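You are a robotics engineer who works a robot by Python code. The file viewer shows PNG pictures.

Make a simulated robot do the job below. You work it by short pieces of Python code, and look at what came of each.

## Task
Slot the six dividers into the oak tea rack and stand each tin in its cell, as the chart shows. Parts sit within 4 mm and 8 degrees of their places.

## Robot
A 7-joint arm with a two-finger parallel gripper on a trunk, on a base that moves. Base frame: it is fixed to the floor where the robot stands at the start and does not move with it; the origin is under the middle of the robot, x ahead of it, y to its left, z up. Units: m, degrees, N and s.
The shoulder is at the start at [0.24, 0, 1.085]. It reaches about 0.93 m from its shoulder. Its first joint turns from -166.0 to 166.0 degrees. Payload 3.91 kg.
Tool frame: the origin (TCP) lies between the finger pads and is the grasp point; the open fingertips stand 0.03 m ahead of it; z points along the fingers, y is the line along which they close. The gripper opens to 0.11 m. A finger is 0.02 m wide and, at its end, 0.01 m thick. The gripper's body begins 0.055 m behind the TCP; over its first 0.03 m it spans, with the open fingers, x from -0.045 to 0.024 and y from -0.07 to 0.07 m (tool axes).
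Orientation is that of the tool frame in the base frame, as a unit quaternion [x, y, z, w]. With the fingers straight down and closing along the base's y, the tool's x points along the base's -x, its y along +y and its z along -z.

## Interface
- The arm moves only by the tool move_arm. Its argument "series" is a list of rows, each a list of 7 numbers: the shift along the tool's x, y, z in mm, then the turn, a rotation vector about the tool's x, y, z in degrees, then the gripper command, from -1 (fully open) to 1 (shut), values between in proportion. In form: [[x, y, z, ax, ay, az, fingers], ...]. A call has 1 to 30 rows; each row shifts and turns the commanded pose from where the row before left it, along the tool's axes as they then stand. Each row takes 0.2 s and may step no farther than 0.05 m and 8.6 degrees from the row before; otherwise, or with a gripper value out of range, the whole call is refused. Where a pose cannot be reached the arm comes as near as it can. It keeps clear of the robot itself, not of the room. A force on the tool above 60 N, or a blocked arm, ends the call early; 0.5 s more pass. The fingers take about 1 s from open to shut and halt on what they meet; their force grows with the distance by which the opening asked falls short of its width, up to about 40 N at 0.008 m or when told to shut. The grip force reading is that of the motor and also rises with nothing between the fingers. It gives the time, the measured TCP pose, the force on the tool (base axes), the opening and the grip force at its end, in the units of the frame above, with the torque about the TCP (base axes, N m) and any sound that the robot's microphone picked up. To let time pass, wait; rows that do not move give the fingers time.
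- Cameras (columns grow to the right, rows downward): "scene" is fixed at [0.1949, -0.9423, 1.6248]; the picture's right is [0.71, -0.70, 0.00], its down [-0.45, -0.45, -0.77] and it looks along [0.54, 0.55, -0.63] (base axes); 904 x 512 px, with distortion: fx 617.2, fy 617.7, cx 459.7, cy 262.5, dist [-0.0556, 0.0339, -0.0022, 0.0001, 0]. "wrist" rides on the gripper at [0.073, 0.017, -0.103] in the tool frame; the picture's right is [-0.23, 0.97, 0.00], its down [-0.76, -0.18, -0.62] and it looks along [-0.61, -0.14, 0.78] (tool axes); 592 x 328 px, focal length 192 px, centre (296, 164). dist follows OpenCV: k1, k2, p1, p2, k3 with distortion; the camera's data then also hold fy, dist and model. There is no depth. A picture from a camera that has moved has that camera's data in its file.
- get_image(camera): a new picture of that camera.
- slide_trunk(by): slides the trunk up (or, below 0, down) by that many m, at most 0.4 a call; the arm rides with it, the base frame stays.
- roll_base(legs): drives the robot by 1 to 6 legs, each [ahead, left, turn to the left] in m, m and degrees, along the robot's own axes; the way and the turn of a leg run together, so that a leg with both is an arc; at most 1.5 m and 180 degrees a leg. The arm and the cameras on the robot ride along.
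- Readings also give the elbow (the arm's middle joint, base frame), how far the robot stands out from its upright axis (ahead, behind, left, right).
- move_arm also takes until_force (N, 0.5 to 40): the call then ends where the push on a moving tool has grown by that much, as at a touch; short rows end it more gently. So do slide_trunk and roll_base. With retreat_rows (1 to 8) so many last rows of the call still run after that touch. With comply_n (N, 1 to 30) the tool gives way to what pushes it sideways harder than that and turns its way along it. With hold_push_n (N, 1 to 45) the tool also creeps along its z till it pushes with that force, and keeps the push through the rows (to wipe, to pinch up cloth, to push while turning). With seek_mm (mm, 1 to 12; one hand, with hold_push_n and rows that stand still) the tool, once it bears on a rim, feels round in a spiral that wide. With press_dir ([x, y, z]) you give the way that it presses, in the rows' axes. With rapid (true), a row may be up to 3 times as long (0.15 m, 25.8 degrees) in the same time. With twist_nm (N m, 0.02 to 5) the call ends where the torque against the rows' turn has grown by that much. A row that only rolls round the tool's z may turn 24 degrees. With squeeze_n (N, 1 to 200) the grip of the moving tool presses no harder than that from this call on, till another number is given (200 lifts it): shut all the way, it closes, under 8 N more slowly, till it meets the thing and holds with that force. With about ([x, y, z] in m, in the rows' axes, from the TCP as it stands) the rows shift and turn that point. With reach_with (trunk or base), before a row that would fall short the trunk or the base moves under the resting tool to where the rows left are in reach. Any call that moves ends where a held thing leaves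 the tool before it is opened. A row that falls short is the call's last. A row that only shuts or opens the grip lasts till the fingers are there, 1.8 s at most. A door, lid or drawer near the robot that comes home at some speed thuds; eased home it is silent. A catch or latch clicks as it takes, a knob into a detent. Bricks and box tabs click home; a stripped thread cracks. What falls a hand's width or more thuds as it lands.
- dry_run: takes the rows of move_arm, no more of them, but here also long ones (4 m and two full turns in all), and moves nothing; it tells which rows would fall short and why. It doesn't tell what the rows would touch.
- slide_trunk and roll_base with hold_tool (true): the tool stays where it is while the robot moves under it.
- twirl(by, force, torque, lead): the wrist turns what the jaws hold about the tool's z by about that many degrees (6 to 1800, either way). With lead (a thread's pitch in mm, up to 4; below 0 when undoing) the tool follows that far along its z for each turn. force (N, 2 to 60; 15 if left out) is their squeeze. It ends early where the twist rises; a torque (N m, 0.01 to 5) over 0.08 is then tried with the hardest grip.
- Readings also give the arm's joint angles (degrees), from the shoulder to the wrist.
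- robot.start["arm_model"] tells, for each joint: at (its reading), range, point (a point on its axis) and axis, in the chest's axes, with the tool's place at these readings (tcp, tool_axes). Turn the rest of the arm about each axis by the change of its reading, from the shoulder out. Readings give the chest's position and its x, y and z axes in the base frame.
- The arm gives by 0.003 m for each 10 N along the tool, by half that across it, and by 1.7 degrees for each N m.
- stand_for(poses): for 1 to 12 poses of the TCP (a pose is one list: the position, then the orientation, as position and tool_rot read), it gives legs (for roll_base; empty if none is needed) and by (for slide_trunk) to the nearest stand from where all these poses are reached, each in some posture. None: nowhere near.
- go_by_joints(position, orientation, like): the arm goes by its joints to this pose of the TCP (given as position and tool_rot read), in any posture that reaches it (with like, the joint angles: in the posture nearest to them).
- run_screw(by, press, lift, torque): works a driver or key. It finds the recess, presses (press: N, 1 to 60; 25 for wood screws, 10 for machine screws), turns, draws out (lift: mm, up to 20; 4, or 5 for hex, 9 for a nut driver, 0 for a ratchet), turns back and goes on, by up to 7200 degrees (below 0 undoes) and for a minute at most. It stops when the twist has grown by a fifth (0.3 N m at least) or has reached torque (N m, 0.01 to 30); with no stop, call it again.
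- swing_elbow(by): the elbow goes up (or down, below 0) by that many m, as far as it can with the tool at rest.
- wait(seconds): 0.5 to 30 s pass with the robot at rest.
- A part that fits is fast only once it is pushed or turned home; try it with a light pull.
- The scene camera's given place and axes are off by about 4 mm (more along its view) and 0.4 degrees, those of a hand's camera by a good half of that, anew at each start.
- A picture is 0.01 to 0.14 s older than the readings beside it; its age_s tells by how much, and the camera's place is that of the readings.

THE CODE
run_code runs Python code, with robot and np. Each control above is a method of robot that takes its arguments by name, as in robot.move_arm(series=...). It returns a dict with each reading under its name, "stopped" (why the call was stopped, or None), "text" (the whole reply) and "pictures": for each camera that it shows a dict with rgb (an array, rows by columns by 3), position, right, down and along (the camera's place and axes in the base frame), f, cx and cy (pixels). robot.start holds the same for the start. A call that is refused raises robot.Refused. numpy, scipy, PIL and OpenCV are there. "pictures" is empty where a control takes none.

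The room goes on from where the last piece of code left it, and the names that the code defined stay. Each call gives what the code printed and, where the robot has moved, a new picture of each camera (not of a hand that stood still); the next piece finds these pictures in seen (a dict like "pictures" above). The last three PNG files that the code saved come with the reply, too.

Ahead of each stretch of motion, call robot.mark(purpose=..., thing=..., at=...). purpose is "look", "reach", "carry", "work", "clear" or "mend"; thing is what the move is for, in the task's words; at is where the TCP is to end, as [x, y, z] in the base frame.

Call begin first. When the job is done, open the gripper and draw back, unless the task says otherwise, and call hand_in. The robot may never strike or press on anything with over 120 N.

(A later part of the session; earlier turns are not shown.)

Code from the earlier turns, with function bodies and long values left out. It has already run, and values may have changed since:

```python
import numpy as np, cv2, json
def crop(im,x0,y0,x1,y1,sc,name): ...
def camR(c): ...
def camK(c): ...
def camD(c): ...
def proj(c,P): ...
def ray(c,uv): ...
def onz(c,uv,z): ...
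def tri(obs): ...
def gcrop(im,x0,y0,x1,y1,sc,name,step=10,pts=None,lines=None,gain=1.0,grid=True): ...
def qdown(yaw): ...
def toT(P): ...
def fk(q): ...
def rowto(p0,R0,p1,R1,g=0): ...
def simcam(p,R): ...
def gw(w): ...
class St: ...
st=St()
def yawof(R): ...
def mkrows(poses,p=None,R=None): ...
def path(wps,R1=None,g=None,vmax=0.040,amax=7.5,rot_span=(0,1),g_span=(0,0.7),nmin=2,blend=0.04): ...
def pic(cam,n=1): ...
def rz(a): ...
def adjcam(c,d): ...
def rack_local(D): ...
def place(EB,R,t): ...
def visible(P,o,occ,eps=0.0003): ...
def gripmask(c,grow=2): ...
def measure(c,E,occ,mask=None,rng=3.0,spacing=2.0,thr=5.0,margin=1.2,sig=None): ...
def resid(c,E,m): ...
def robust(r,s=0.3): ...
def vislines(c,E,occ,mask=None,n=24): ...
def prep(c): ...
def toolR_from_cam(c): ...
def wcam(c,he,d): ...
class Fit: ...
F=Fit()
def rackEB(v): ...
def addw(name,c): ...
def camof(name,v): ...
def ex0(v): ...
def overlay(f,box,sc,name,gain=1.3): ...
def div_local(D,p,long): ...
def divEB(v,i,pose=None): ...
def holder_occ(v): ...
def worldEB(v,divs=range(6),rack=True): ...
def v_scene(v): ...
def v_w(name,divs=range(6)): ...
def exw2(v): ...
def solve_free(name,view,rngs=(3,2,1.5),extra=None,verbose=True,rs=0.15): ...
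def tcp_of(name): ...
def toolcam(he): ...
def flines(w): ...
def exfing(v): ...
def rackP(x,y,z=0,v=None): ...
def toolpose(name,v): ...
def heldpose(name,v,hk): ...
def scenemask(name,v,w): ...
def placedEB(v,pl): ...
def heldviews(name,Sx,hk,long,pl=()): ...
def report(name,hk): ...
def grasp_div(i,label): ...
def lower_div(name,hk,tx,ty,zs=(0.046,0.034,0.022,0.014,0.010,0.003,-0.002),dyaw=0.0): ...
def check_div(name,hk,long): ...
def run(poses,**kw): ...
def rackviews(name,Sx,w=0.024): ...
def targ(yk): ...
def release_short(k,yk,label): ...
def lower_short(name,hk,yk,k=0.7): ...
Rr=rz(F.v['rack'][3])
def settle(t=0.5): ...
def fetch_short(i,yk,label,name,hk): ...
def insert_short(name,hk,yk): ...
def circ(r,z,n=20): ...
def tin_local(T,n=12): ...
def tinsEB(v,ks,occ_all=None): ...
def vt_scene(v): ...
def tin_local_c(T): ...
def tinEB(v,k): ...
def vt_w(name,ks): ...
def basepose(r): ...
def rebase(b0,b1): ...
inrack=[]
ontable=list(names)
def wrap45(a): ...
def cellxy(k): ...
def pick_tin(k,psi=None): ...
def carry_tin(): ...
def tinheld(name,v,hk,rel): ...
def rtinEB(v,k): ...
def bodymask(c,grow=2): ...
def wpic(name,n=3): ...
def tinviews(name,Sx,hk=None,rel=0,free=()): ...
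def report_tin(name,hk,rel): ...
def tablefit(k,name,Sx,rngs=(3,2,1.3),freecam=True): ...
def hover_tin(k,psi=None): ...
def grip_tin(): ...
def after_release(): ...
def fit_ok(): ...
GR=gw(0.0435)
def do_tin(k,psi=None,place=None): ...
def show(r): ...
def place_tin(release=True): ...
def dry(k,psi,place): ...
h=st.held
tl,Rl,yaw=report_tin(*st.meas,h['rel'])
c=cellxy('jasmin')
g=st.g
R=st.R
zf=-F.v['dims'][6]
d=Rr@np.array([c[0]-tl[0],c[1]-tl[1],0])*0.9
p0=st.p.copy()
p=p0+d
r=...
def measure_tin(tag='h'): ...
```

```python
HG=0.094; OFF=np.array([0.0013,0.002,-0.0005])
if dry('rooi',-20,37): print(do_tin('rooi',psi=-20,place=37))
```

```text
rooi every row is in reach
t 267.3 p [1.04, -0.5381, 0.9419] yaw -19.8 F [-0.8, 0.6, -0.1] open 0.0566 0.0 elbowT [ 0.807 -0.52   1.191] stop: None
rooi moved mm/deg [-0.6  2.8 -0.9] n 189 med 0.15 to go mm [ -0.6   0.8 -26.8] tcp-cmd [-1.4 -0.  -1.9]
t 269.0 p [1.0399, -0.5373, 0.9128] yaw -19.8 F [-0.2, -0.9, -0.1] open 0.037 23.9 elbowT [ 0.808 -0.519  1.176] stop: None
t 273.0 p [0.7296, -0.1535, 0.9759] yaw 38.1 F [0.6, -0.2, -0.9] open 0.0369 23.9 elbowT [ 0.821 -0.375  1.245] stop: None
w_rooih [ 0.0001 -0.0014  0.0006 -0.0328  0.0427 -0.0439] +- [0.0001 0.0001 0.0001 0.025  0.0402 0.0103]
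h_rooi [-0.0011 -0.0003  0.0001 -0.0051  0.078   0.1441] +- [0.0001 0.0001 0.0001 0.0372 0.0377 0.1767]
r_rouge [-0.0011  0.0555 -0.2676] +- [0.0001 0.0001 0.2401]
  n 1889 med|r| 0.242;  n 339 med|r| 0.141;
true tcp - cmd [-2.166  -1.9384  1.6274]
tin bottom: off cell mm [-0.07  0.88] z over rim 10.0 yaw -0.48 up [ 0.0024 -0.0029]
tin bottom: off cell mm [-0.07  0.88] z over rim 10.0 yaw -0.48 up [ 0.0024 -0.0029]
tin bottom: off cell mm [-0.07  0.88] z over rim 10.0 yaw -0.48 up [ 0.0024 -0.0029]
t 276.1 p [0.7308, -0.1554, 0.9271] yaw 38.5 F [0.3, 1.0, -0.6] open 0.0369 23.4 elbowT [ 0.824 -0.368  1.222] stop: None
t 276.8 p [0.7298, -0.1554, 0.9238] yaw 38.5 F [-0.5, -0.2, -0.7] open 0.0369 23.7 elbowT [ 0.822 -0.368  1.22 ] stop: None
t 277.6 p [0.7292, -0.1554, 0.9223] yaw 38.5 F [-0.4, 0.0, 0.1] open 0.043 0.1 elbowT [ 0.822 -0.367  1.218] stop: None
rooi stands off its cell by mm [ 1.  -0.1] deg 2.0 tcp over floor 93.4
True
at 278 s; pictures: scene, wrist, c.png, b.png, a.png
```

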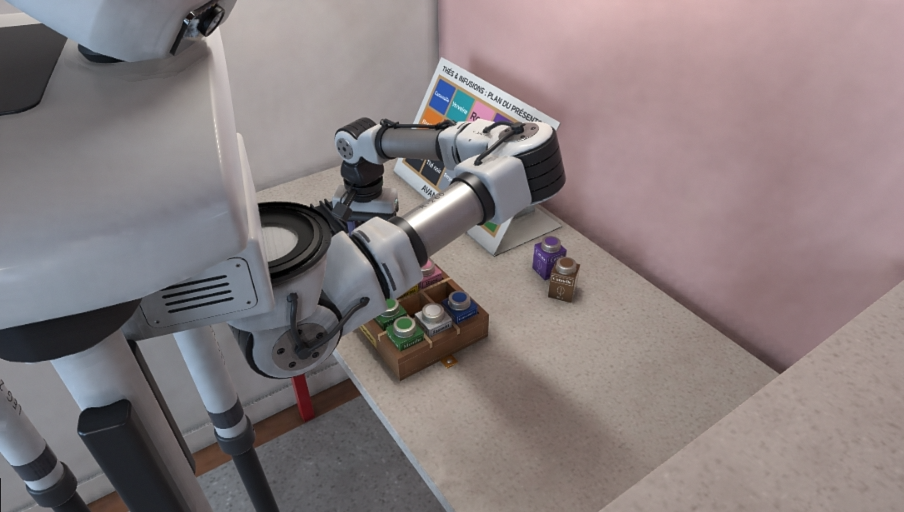

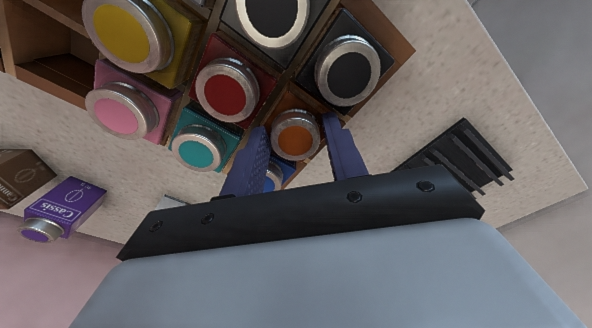

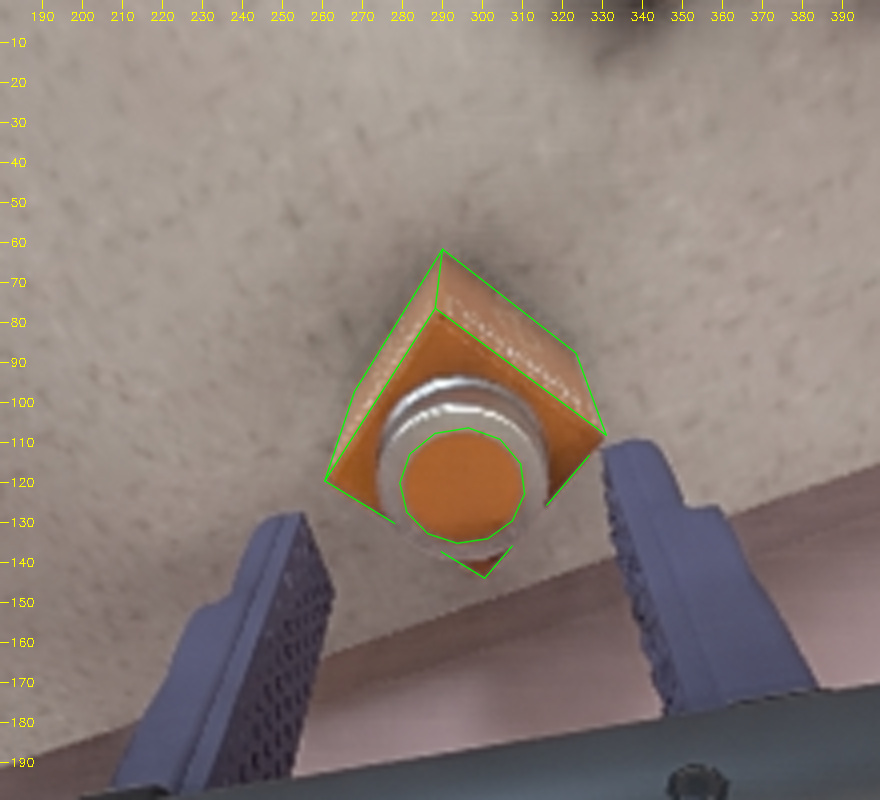

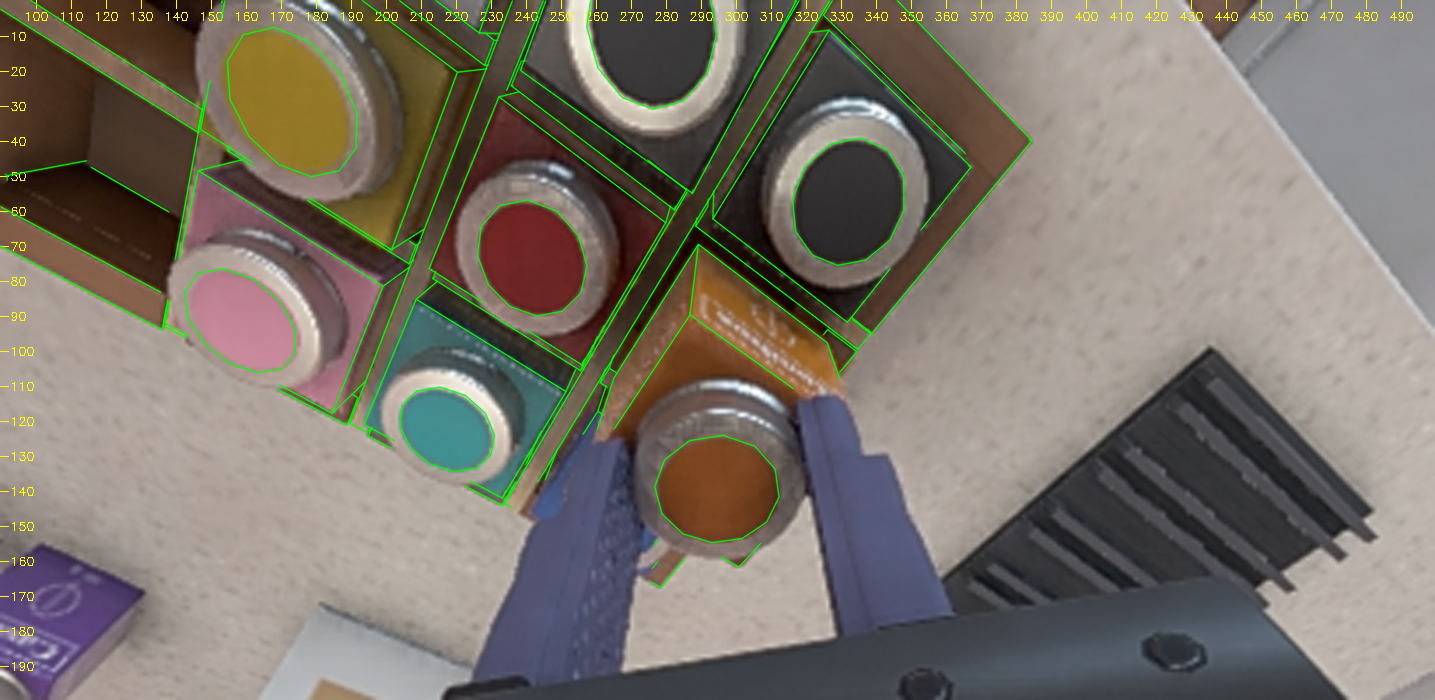

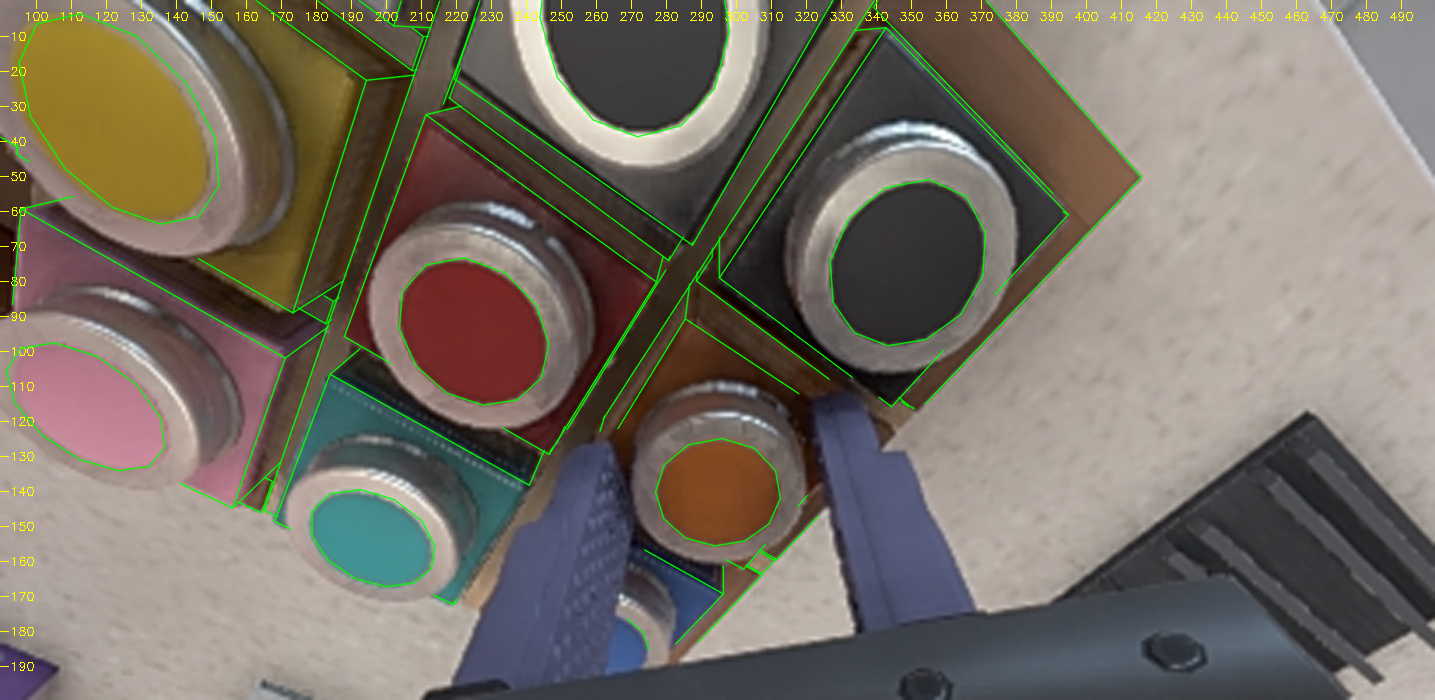

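```python
if dry('cassis',28,35): print(do_tin('cassis',place=35))
```

```text
cassis every row is in reach
t 280.4 p [0.998, -0.3837, 0.942] yaw 27.8 F [-0.7, -0.3, 0.1] open 0.0561 0.1 elbowT [ 0.819 -0.474  1.196] stop: None
cassis moved mm/deg [-1.8 -1.3  0.9] n 192 med 0.14 to go mm [ -2.3   0.3 -27. ] tcp-cmd [-0.8 -3.5 -1.7]
t 282.3 p [0.997, -0.3836, 0.9139] yaw 27.8 F [-0.6, 0.6, -0.1] open 0.0371 23.6 elbowT [ 0.818 -0.474  1.184] stop: None
t 285.1 p [0.7536, -0.3284, 0.9761] yaw 34.0 F [-0.5, 0.4, -0.8] open 0.0371 23.6 elbowT [ 0.782 -0.548  1.241] stop: None
w_cassish [ 0.0001 -0.0008  0.0007  0.075  -0.1278 -0.0831] +- [0.0001 0.0001 0.0001 0.0242 0.036  0.0098]
h_cassis [-0.0001 -0.0003  0.0002  0.0217  0.0434 -0.4549] +- [0.0001 0.0001 0.0001 0.0376 0.0377 0.1984]
r_rooi [0.0003 0.111  0.1112] +- [0.0001 0.0001 0.2855]
  n 2190 med|r| 0.266;  n 34 med|r| 0.068;
true tcp - cmd [-3.537  -3.5698 -0.7445]
tin bottom: off cell mm [-1.73 -1.17] z over rim 7.5 yaw 0.34 up [ 0.0003 -0.0088]
tin bottom: off cell mm [-1.73 -1.17] z over rim 7.5 yaw 0.34 up [ 0.0003 -0.0088]
tin bottom: off cell mm [-1.73 -1.17] z over rim 7.5 yaw 0.34 up [ 0.0003 -0.0088]
t 288.1 p [0.7559, -0.3261, 0.9286] yaw 34.2 F [-1.0, -0.9, -1.4] open 0.0371 24.1 elbowT [ 0.79  -0.546  1.213] stop: None
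t 288.8 p [0.7573, -0.3282, 0.9237] yaw 34.0 F [-0.2, -1.6, -0.5] open 0.0371 24.1 elbowT [ 0.791 -0.538  1.217] stop: None
t 289.6 p [0.7573, -0.3282, 0.9236] yaw 34.0 F [0.0, -0.3, 0.3] open 0.0431 0.1 elbowT [ 0.791 -0.542  1.217] stop: None
cassis stands off its cell by mm [-0.1  0.5] deg 0.2 tcp over floor 95.0
True
at 290 s; pictures: scene, wrist, c.png, b.png, a.png
```

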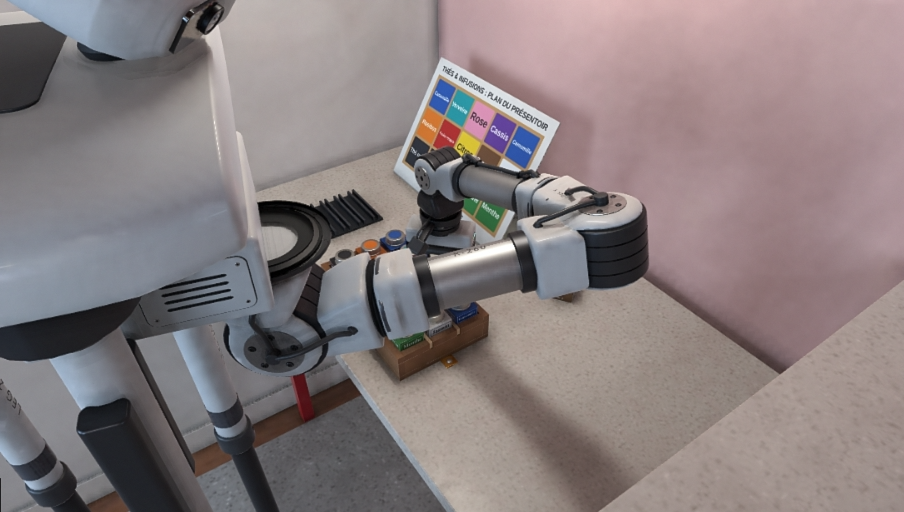

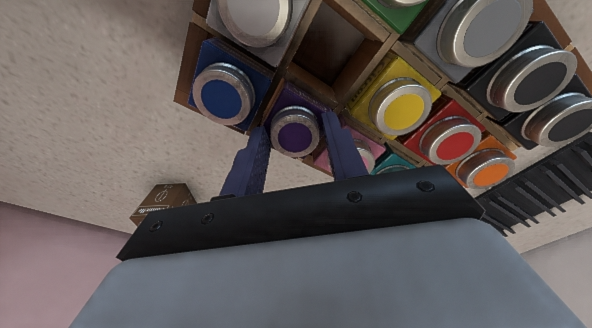

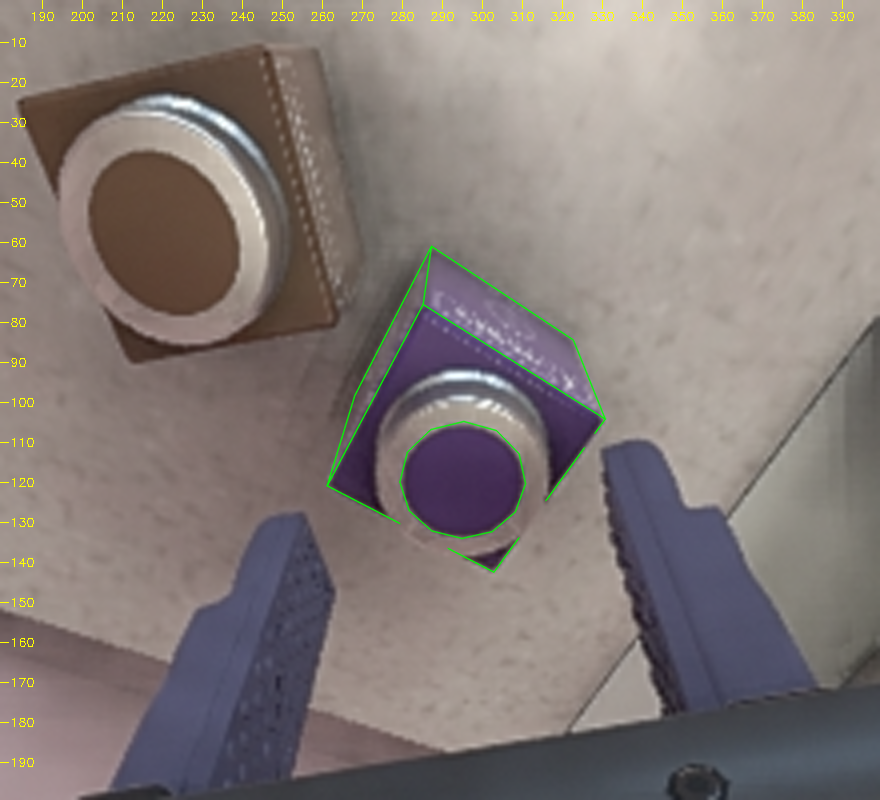

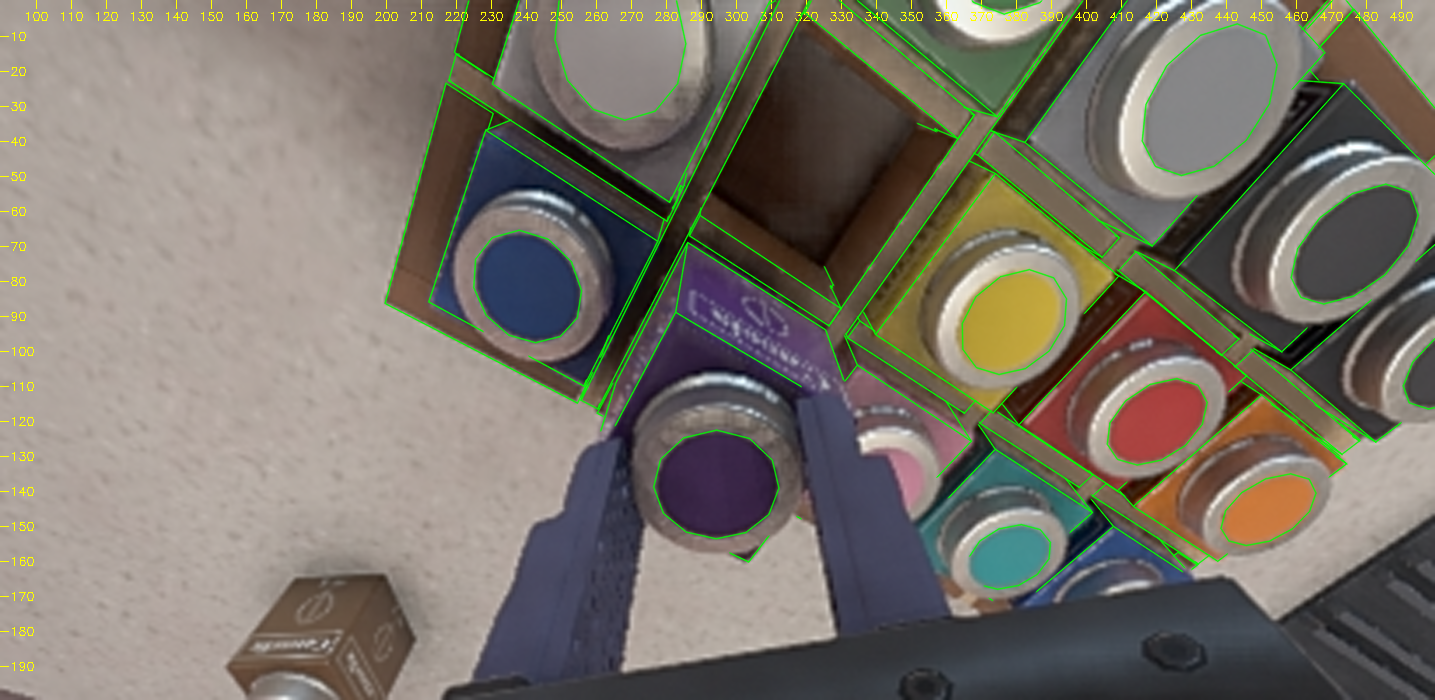

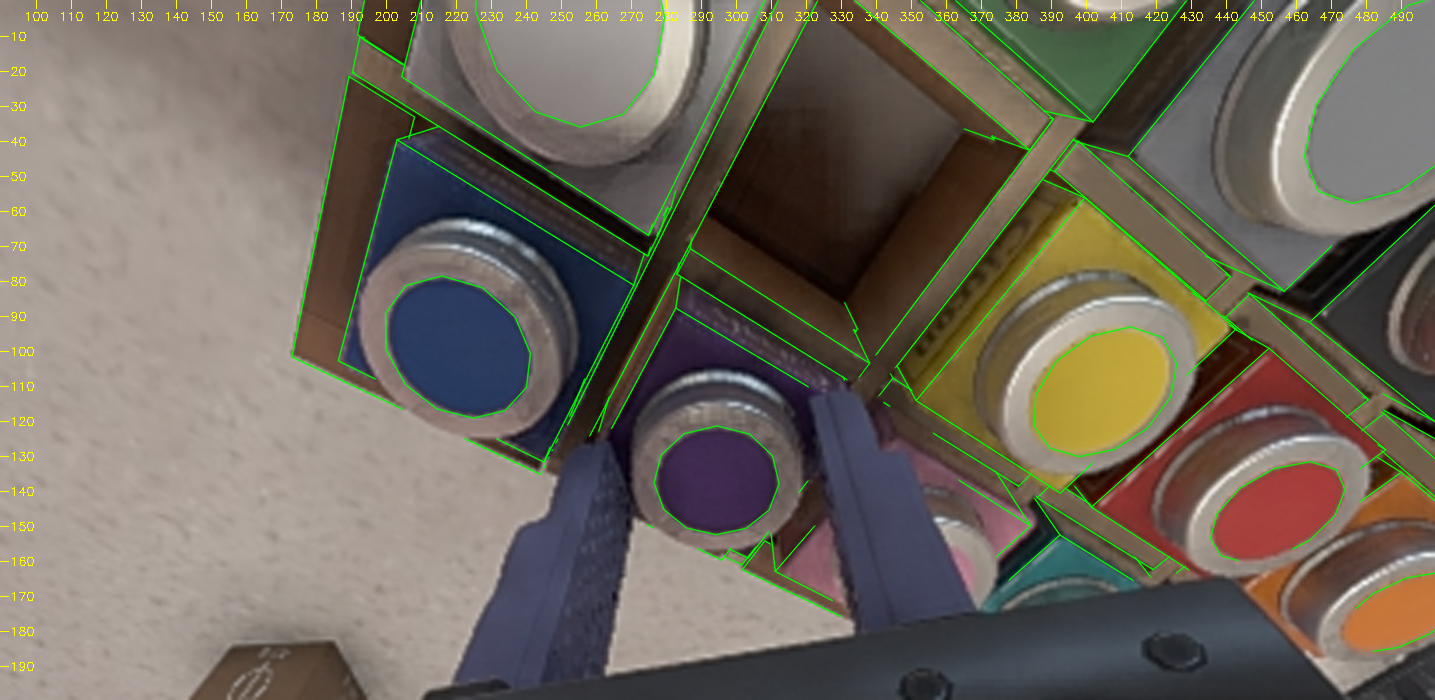

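```python
OFF=np.array([0.002,0.0025,-0.0003])
if dry('cann',70,35): print(do_tin('cann',psi=70,place=35))
```

```text
cann every row is in reach
t 292.1 p [0.9667, -0.4456, 0.9403] yaw 70.0 F [-0.4, 0.5, -1.5] open 0.0562 0.1 elbowT [ 0.794 -0.542  1.186] stop: None
cann moved mm/deg [-0.7  0.6 -0.7] n 185 med 0.15 to go mm [  0.4  -2.  -25.8] tcp-cmd [-3.2  0.1 -2.9]
t 294.5 p [0.9673, -0.4475, 0.9125] yaw 70.0 F [0.0, -0.5, -0.3] open 0.0374 24.0 elbowT [ 0.795 -0.545  1.173] stop: None
t 297.5 p [0.7028, -0.3182, 0.9753] yaw 35.6 F [0.3, 0.1, 0.3] open 0.0374 23.8 elbowT [ 0.782 -0.545  1.242] stop: None
w_cannh [-0.0001 -0.0007 -0.0009  0.0478 -0.0511 -0.0317] +- [0.0001 0.0001 0.0001 0.0257 0.0413 0.0103]
h_cann [ 0.0001 -0.0001  0.0003  0.0302  0.0194  0.1858] +- [0.0001 0.0001 0.0001 0.0366 0.0367 0.159 ]
r_cassis [ 0.0553 -0.0547  0.3567] +- [0.0008 0.0002 0.5207]
  n 1945 med|r| 0.271;  n 44 med|r| 0.077;
true tcp - cmd [-1.5533 -2.432  -1.3756]
tin bottom: off cell mm [0.71 0.65] z over rim 7.0 yaw -0.22 up [-0.0025 -0.006 ]
tin bottom: off cell mm [0.71 0.65] z over rim 7.0 yaw -0.22 up [-0.0025 -0.006 ]
tin bottom: off cell mm [0.71 0.65] z over rim 7.0 yaw -0.22 up [-0.0025 -0.006 ]
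t 300.5 p [0.7016, -0.32, 0.9305] yaw 35.6 F [0.3, -0.3, -1.2] open 0.0374 23.7 elbowT [ 0.79  -0.542  1.222] stop: None
t 301.2 p [0.7018, -0.318, 0.9254] yaw 35.6 F [0.3, 0.1, -0.2] open 0.0374 23.6 elbowT [ 0.79  -0.539  1.22 ] stop: None
t 302.0 p [0.7019, -0.318, 0.9254] yaw 35.6 F [-0.3, -0.3, 0.3] open 0.0434 0.1 elbowT [ 0.79  -0.539  1.22 ] stop: None
cann stands off its cell by mm [-0.1 -0.2] deg 0.6 tcp over floor 95.7
True
at 302 s; pictures: scene, wrist, c.png, b.png, a.png
```

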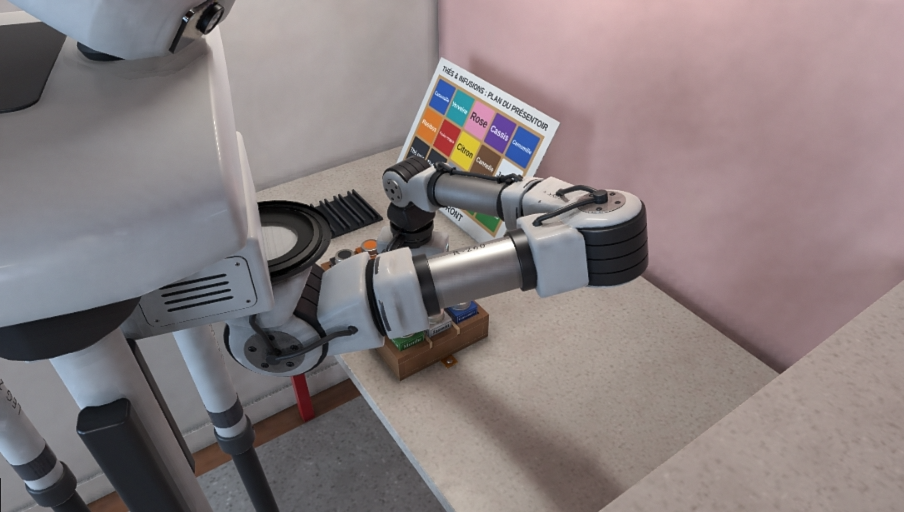

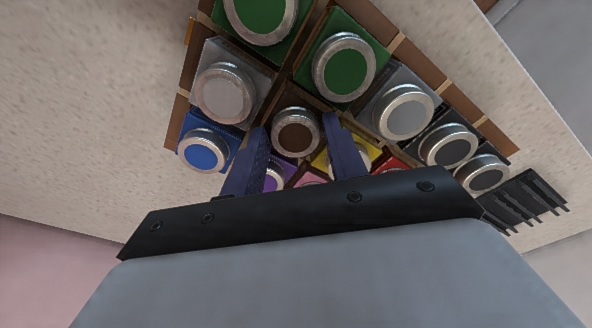

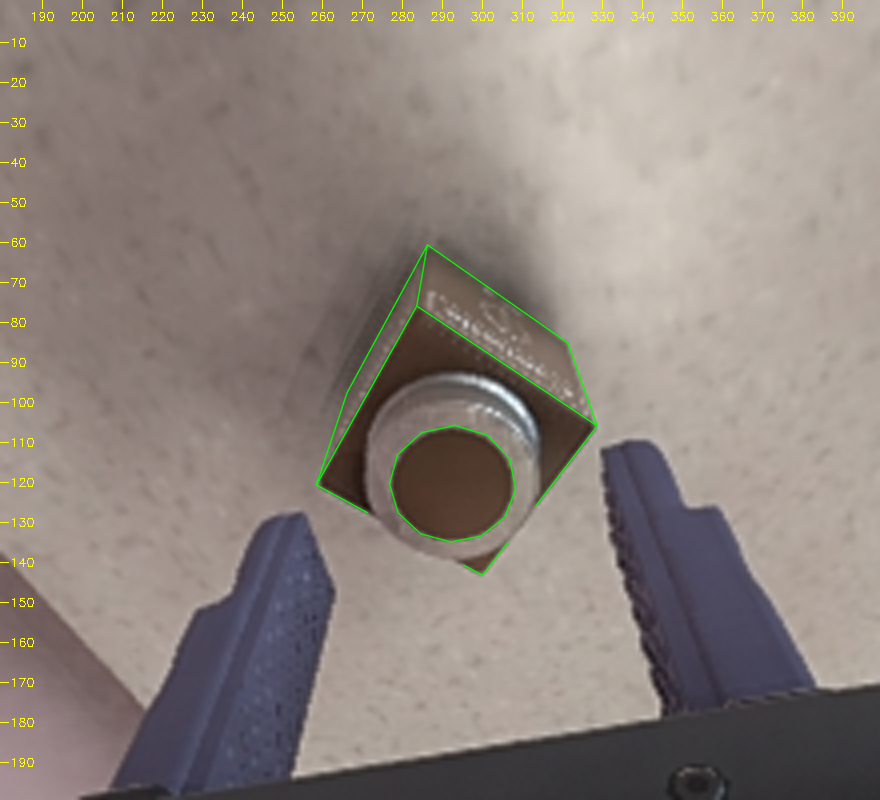

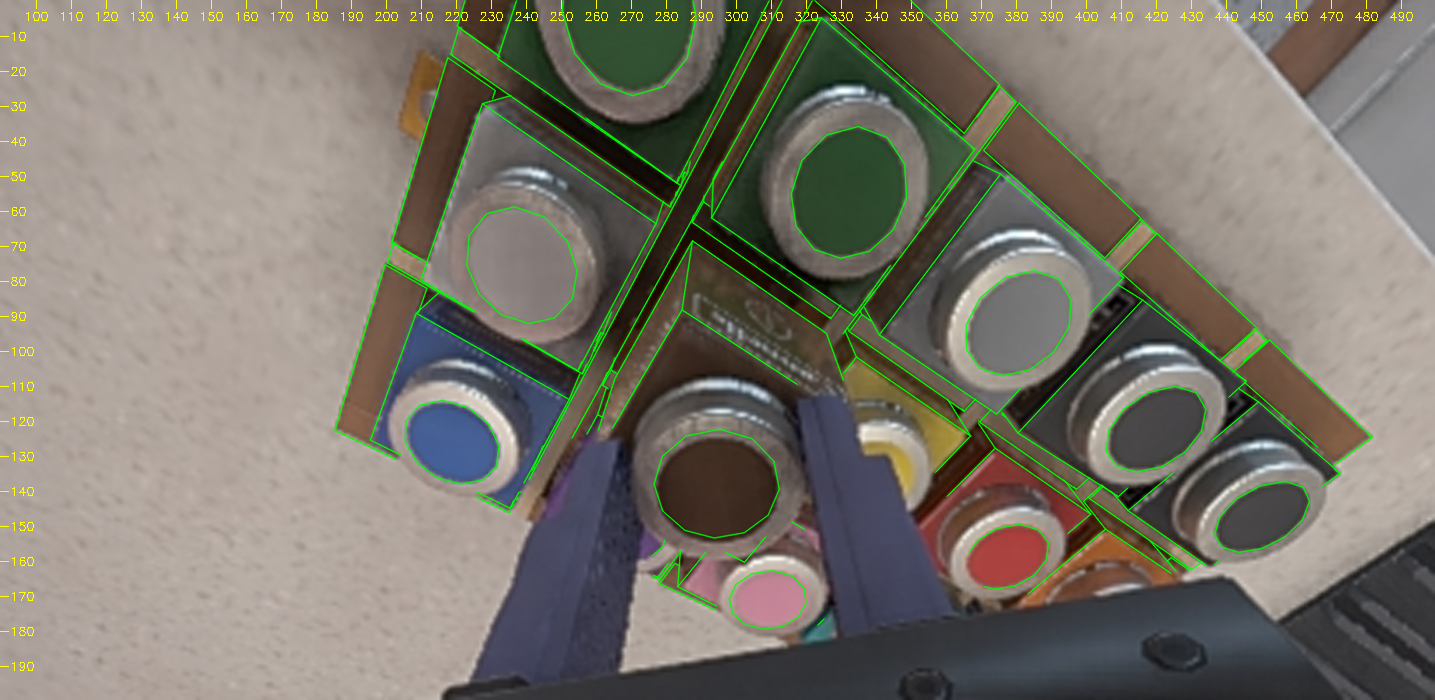

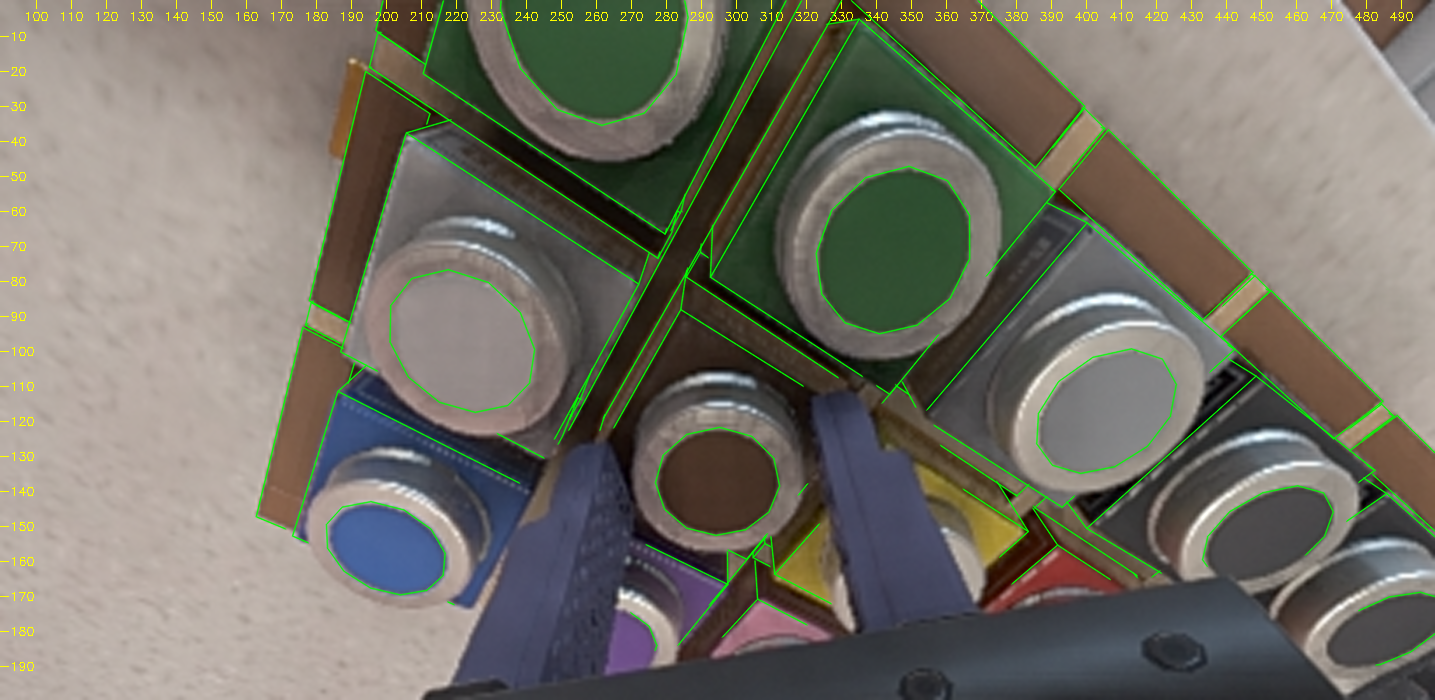

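```python
import inspect
print(st.p, st.g)
print(st.R)
P=path([[st.p[0],st.p[1],1.02],[0.80,-0.58,1.03]],qdown(5),-1.0,g_span=(0.3,1),rot_span=(0.2,0.9))
print(len(P))
for q in P: print(q[0] if isinstance(q,(tuple,list)) else q, q[-1] if isinstance(q,(tuple,list)) else '')
```

```text
[ 0.7035 -0.316   0.9256] 0.2090909090909091
Rotation.from_matrix(array([[-0.8115, -0.5843,  0.    ],
                            [-0.5843,  0.8115,  0.    ],
                            [-0.    ,  0.    , -1.    ]]))
11
[ 0.7035 -0.316   0.9406] 0.2090909090909091
[ 0.7035 -0.316   0.9704] 0.2090909090909091
[ 0.7062 -0.3233  1.0076] 0.2090909090909091
[ 0.7181 -0.3559  1.0215] -1.0
[ 0.7314 -0.3923  1.0229] -1.0
[ 0.7447 -0.4287  1.0243] -1.0
[ 0.758  -0.4652  1.0256] -1.0
[ 0.7713 -0.5016  1.027 ] -1.0
[ 0.7846 -0.538   1.0284] -1.0
[ 0.7949 -0.566   1.0295] -1.0
[ 0.8  -0.58  1.03] -1.0
at 302 s; pictures: none, as the robot has not moved
```

```python
robot.mark(purpose="clear", thing="Cannelle tin", at=[0.80,-0.58,1.03])
r=run(P)
S=prep(pic('scene',3))
gcrop(S['rgb'],310,210,500,385,7,'a.png')
```

```text
t 304.7 p [0.8006, -0.5822, 1.027] yaw 5.3 F [-0.4, 0.4, -1.1] open 0.1098 0.0 elbowT [ 0.641 -0.694  1.248] stop: None
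at 305 s; pictures: scene, wrist, a.png
```

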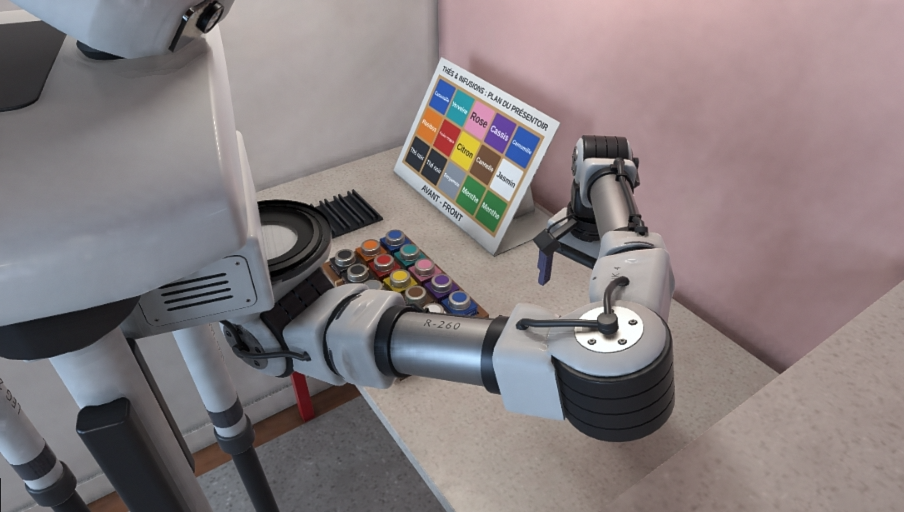

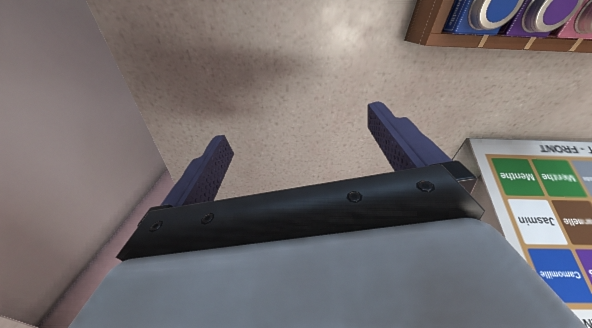

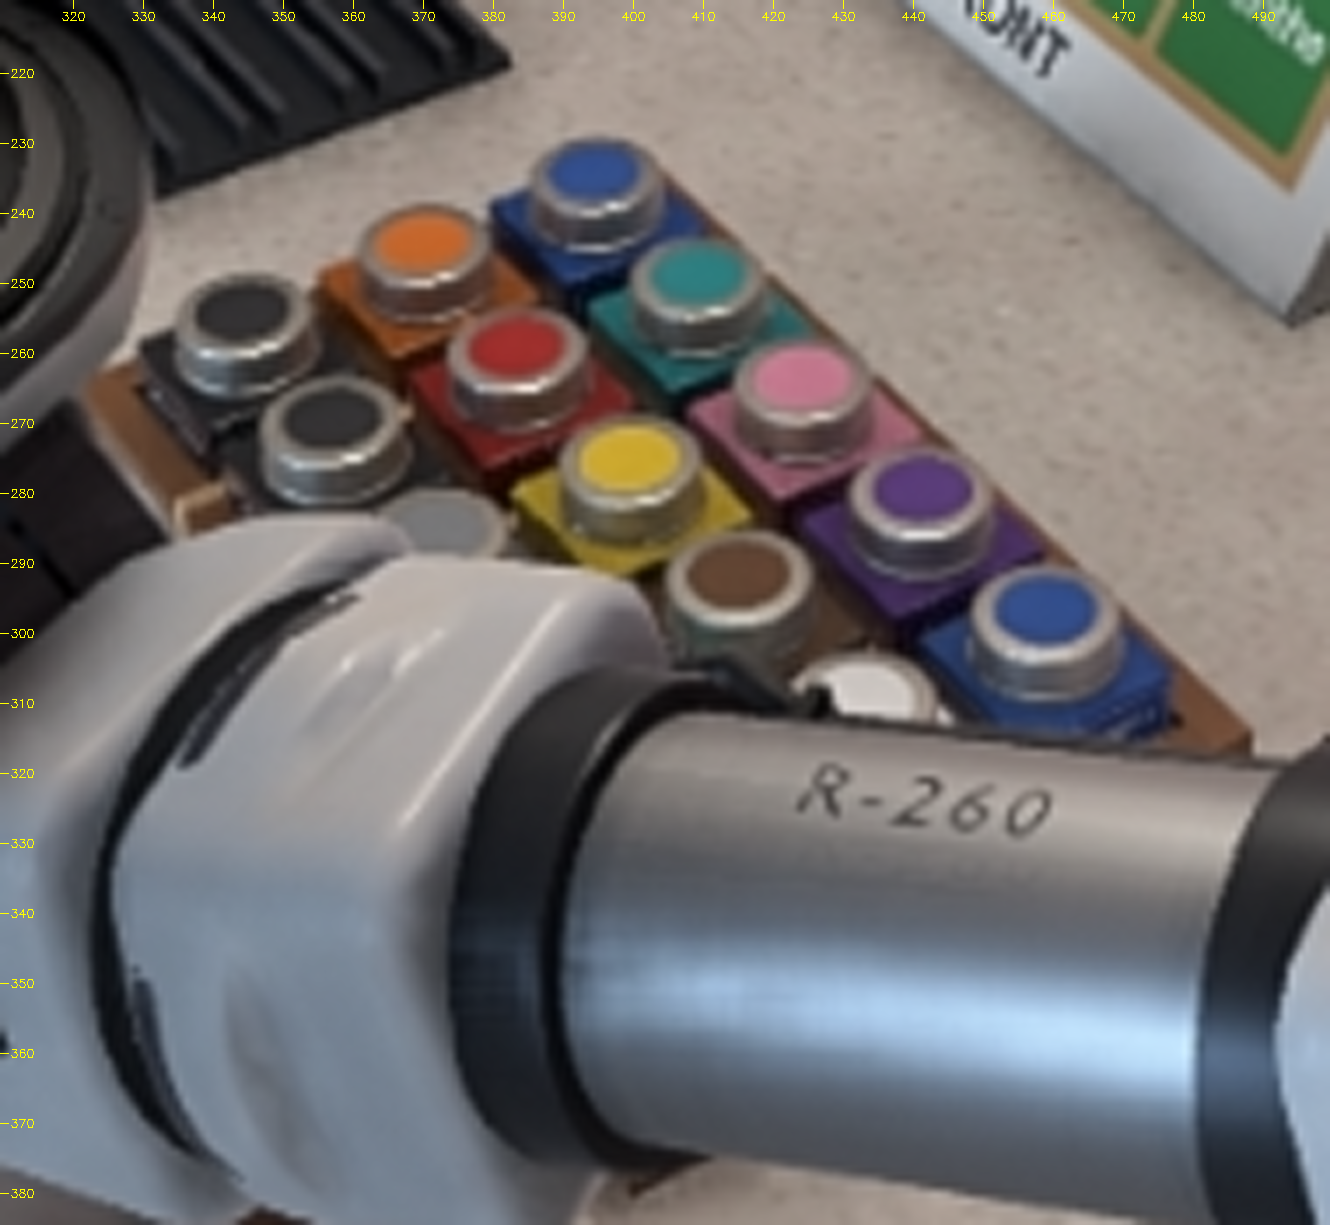

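```python
gcrop(S['rgb'],385,50,570,260,6,'b.png')
for k in sorted(F.v):
    if k.startswith('r_'): print(k, np.round(F.v[k],4))
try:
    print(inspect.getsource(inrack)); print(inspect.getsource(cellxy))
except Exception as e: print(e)
```

```text
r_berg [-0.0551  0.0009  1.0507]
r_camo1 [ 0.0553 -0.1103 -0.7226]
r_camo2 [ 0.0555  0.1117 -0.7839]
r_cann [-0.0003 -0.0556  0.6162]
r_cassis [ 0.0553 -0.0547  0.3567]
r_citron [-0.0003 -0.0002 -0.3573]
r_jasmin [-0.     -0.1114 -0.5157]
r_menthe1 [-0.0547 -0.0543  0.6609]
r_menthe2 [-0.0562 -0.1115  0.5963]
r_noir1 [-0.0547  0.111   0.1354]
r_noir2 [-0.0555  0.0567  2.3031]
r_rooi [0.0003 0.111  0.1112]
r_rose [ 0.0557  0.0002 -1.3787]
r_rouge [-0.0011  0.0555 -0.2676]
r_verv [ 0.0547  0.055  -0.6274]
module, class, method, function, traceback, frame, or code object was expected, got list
at 305 s; pictures: b.png
```

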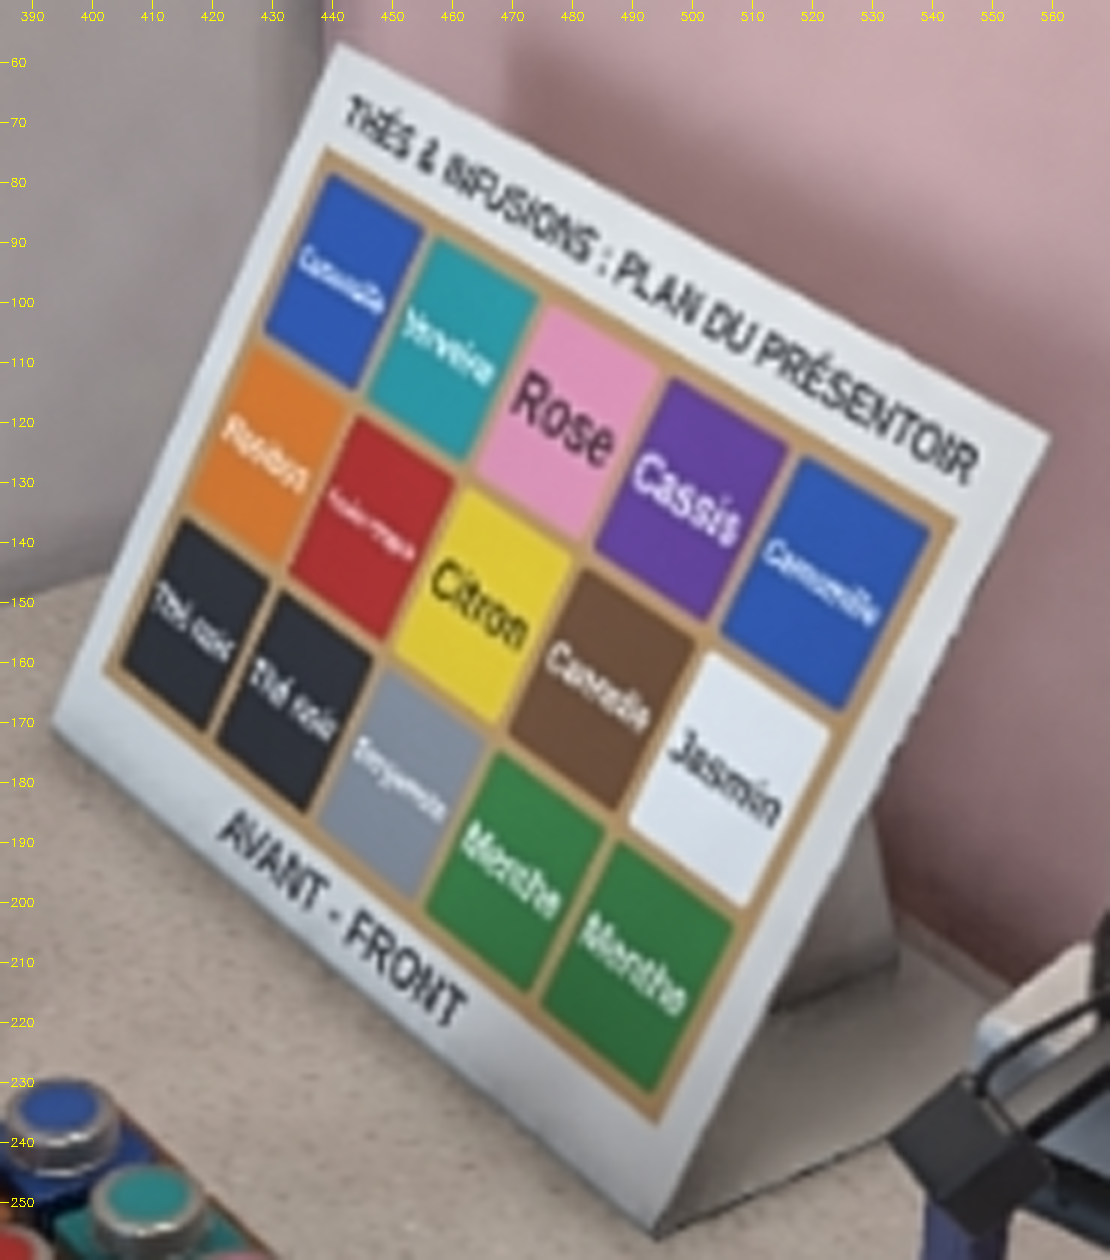

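Request:
hand_in()

```text
Handed in.
```

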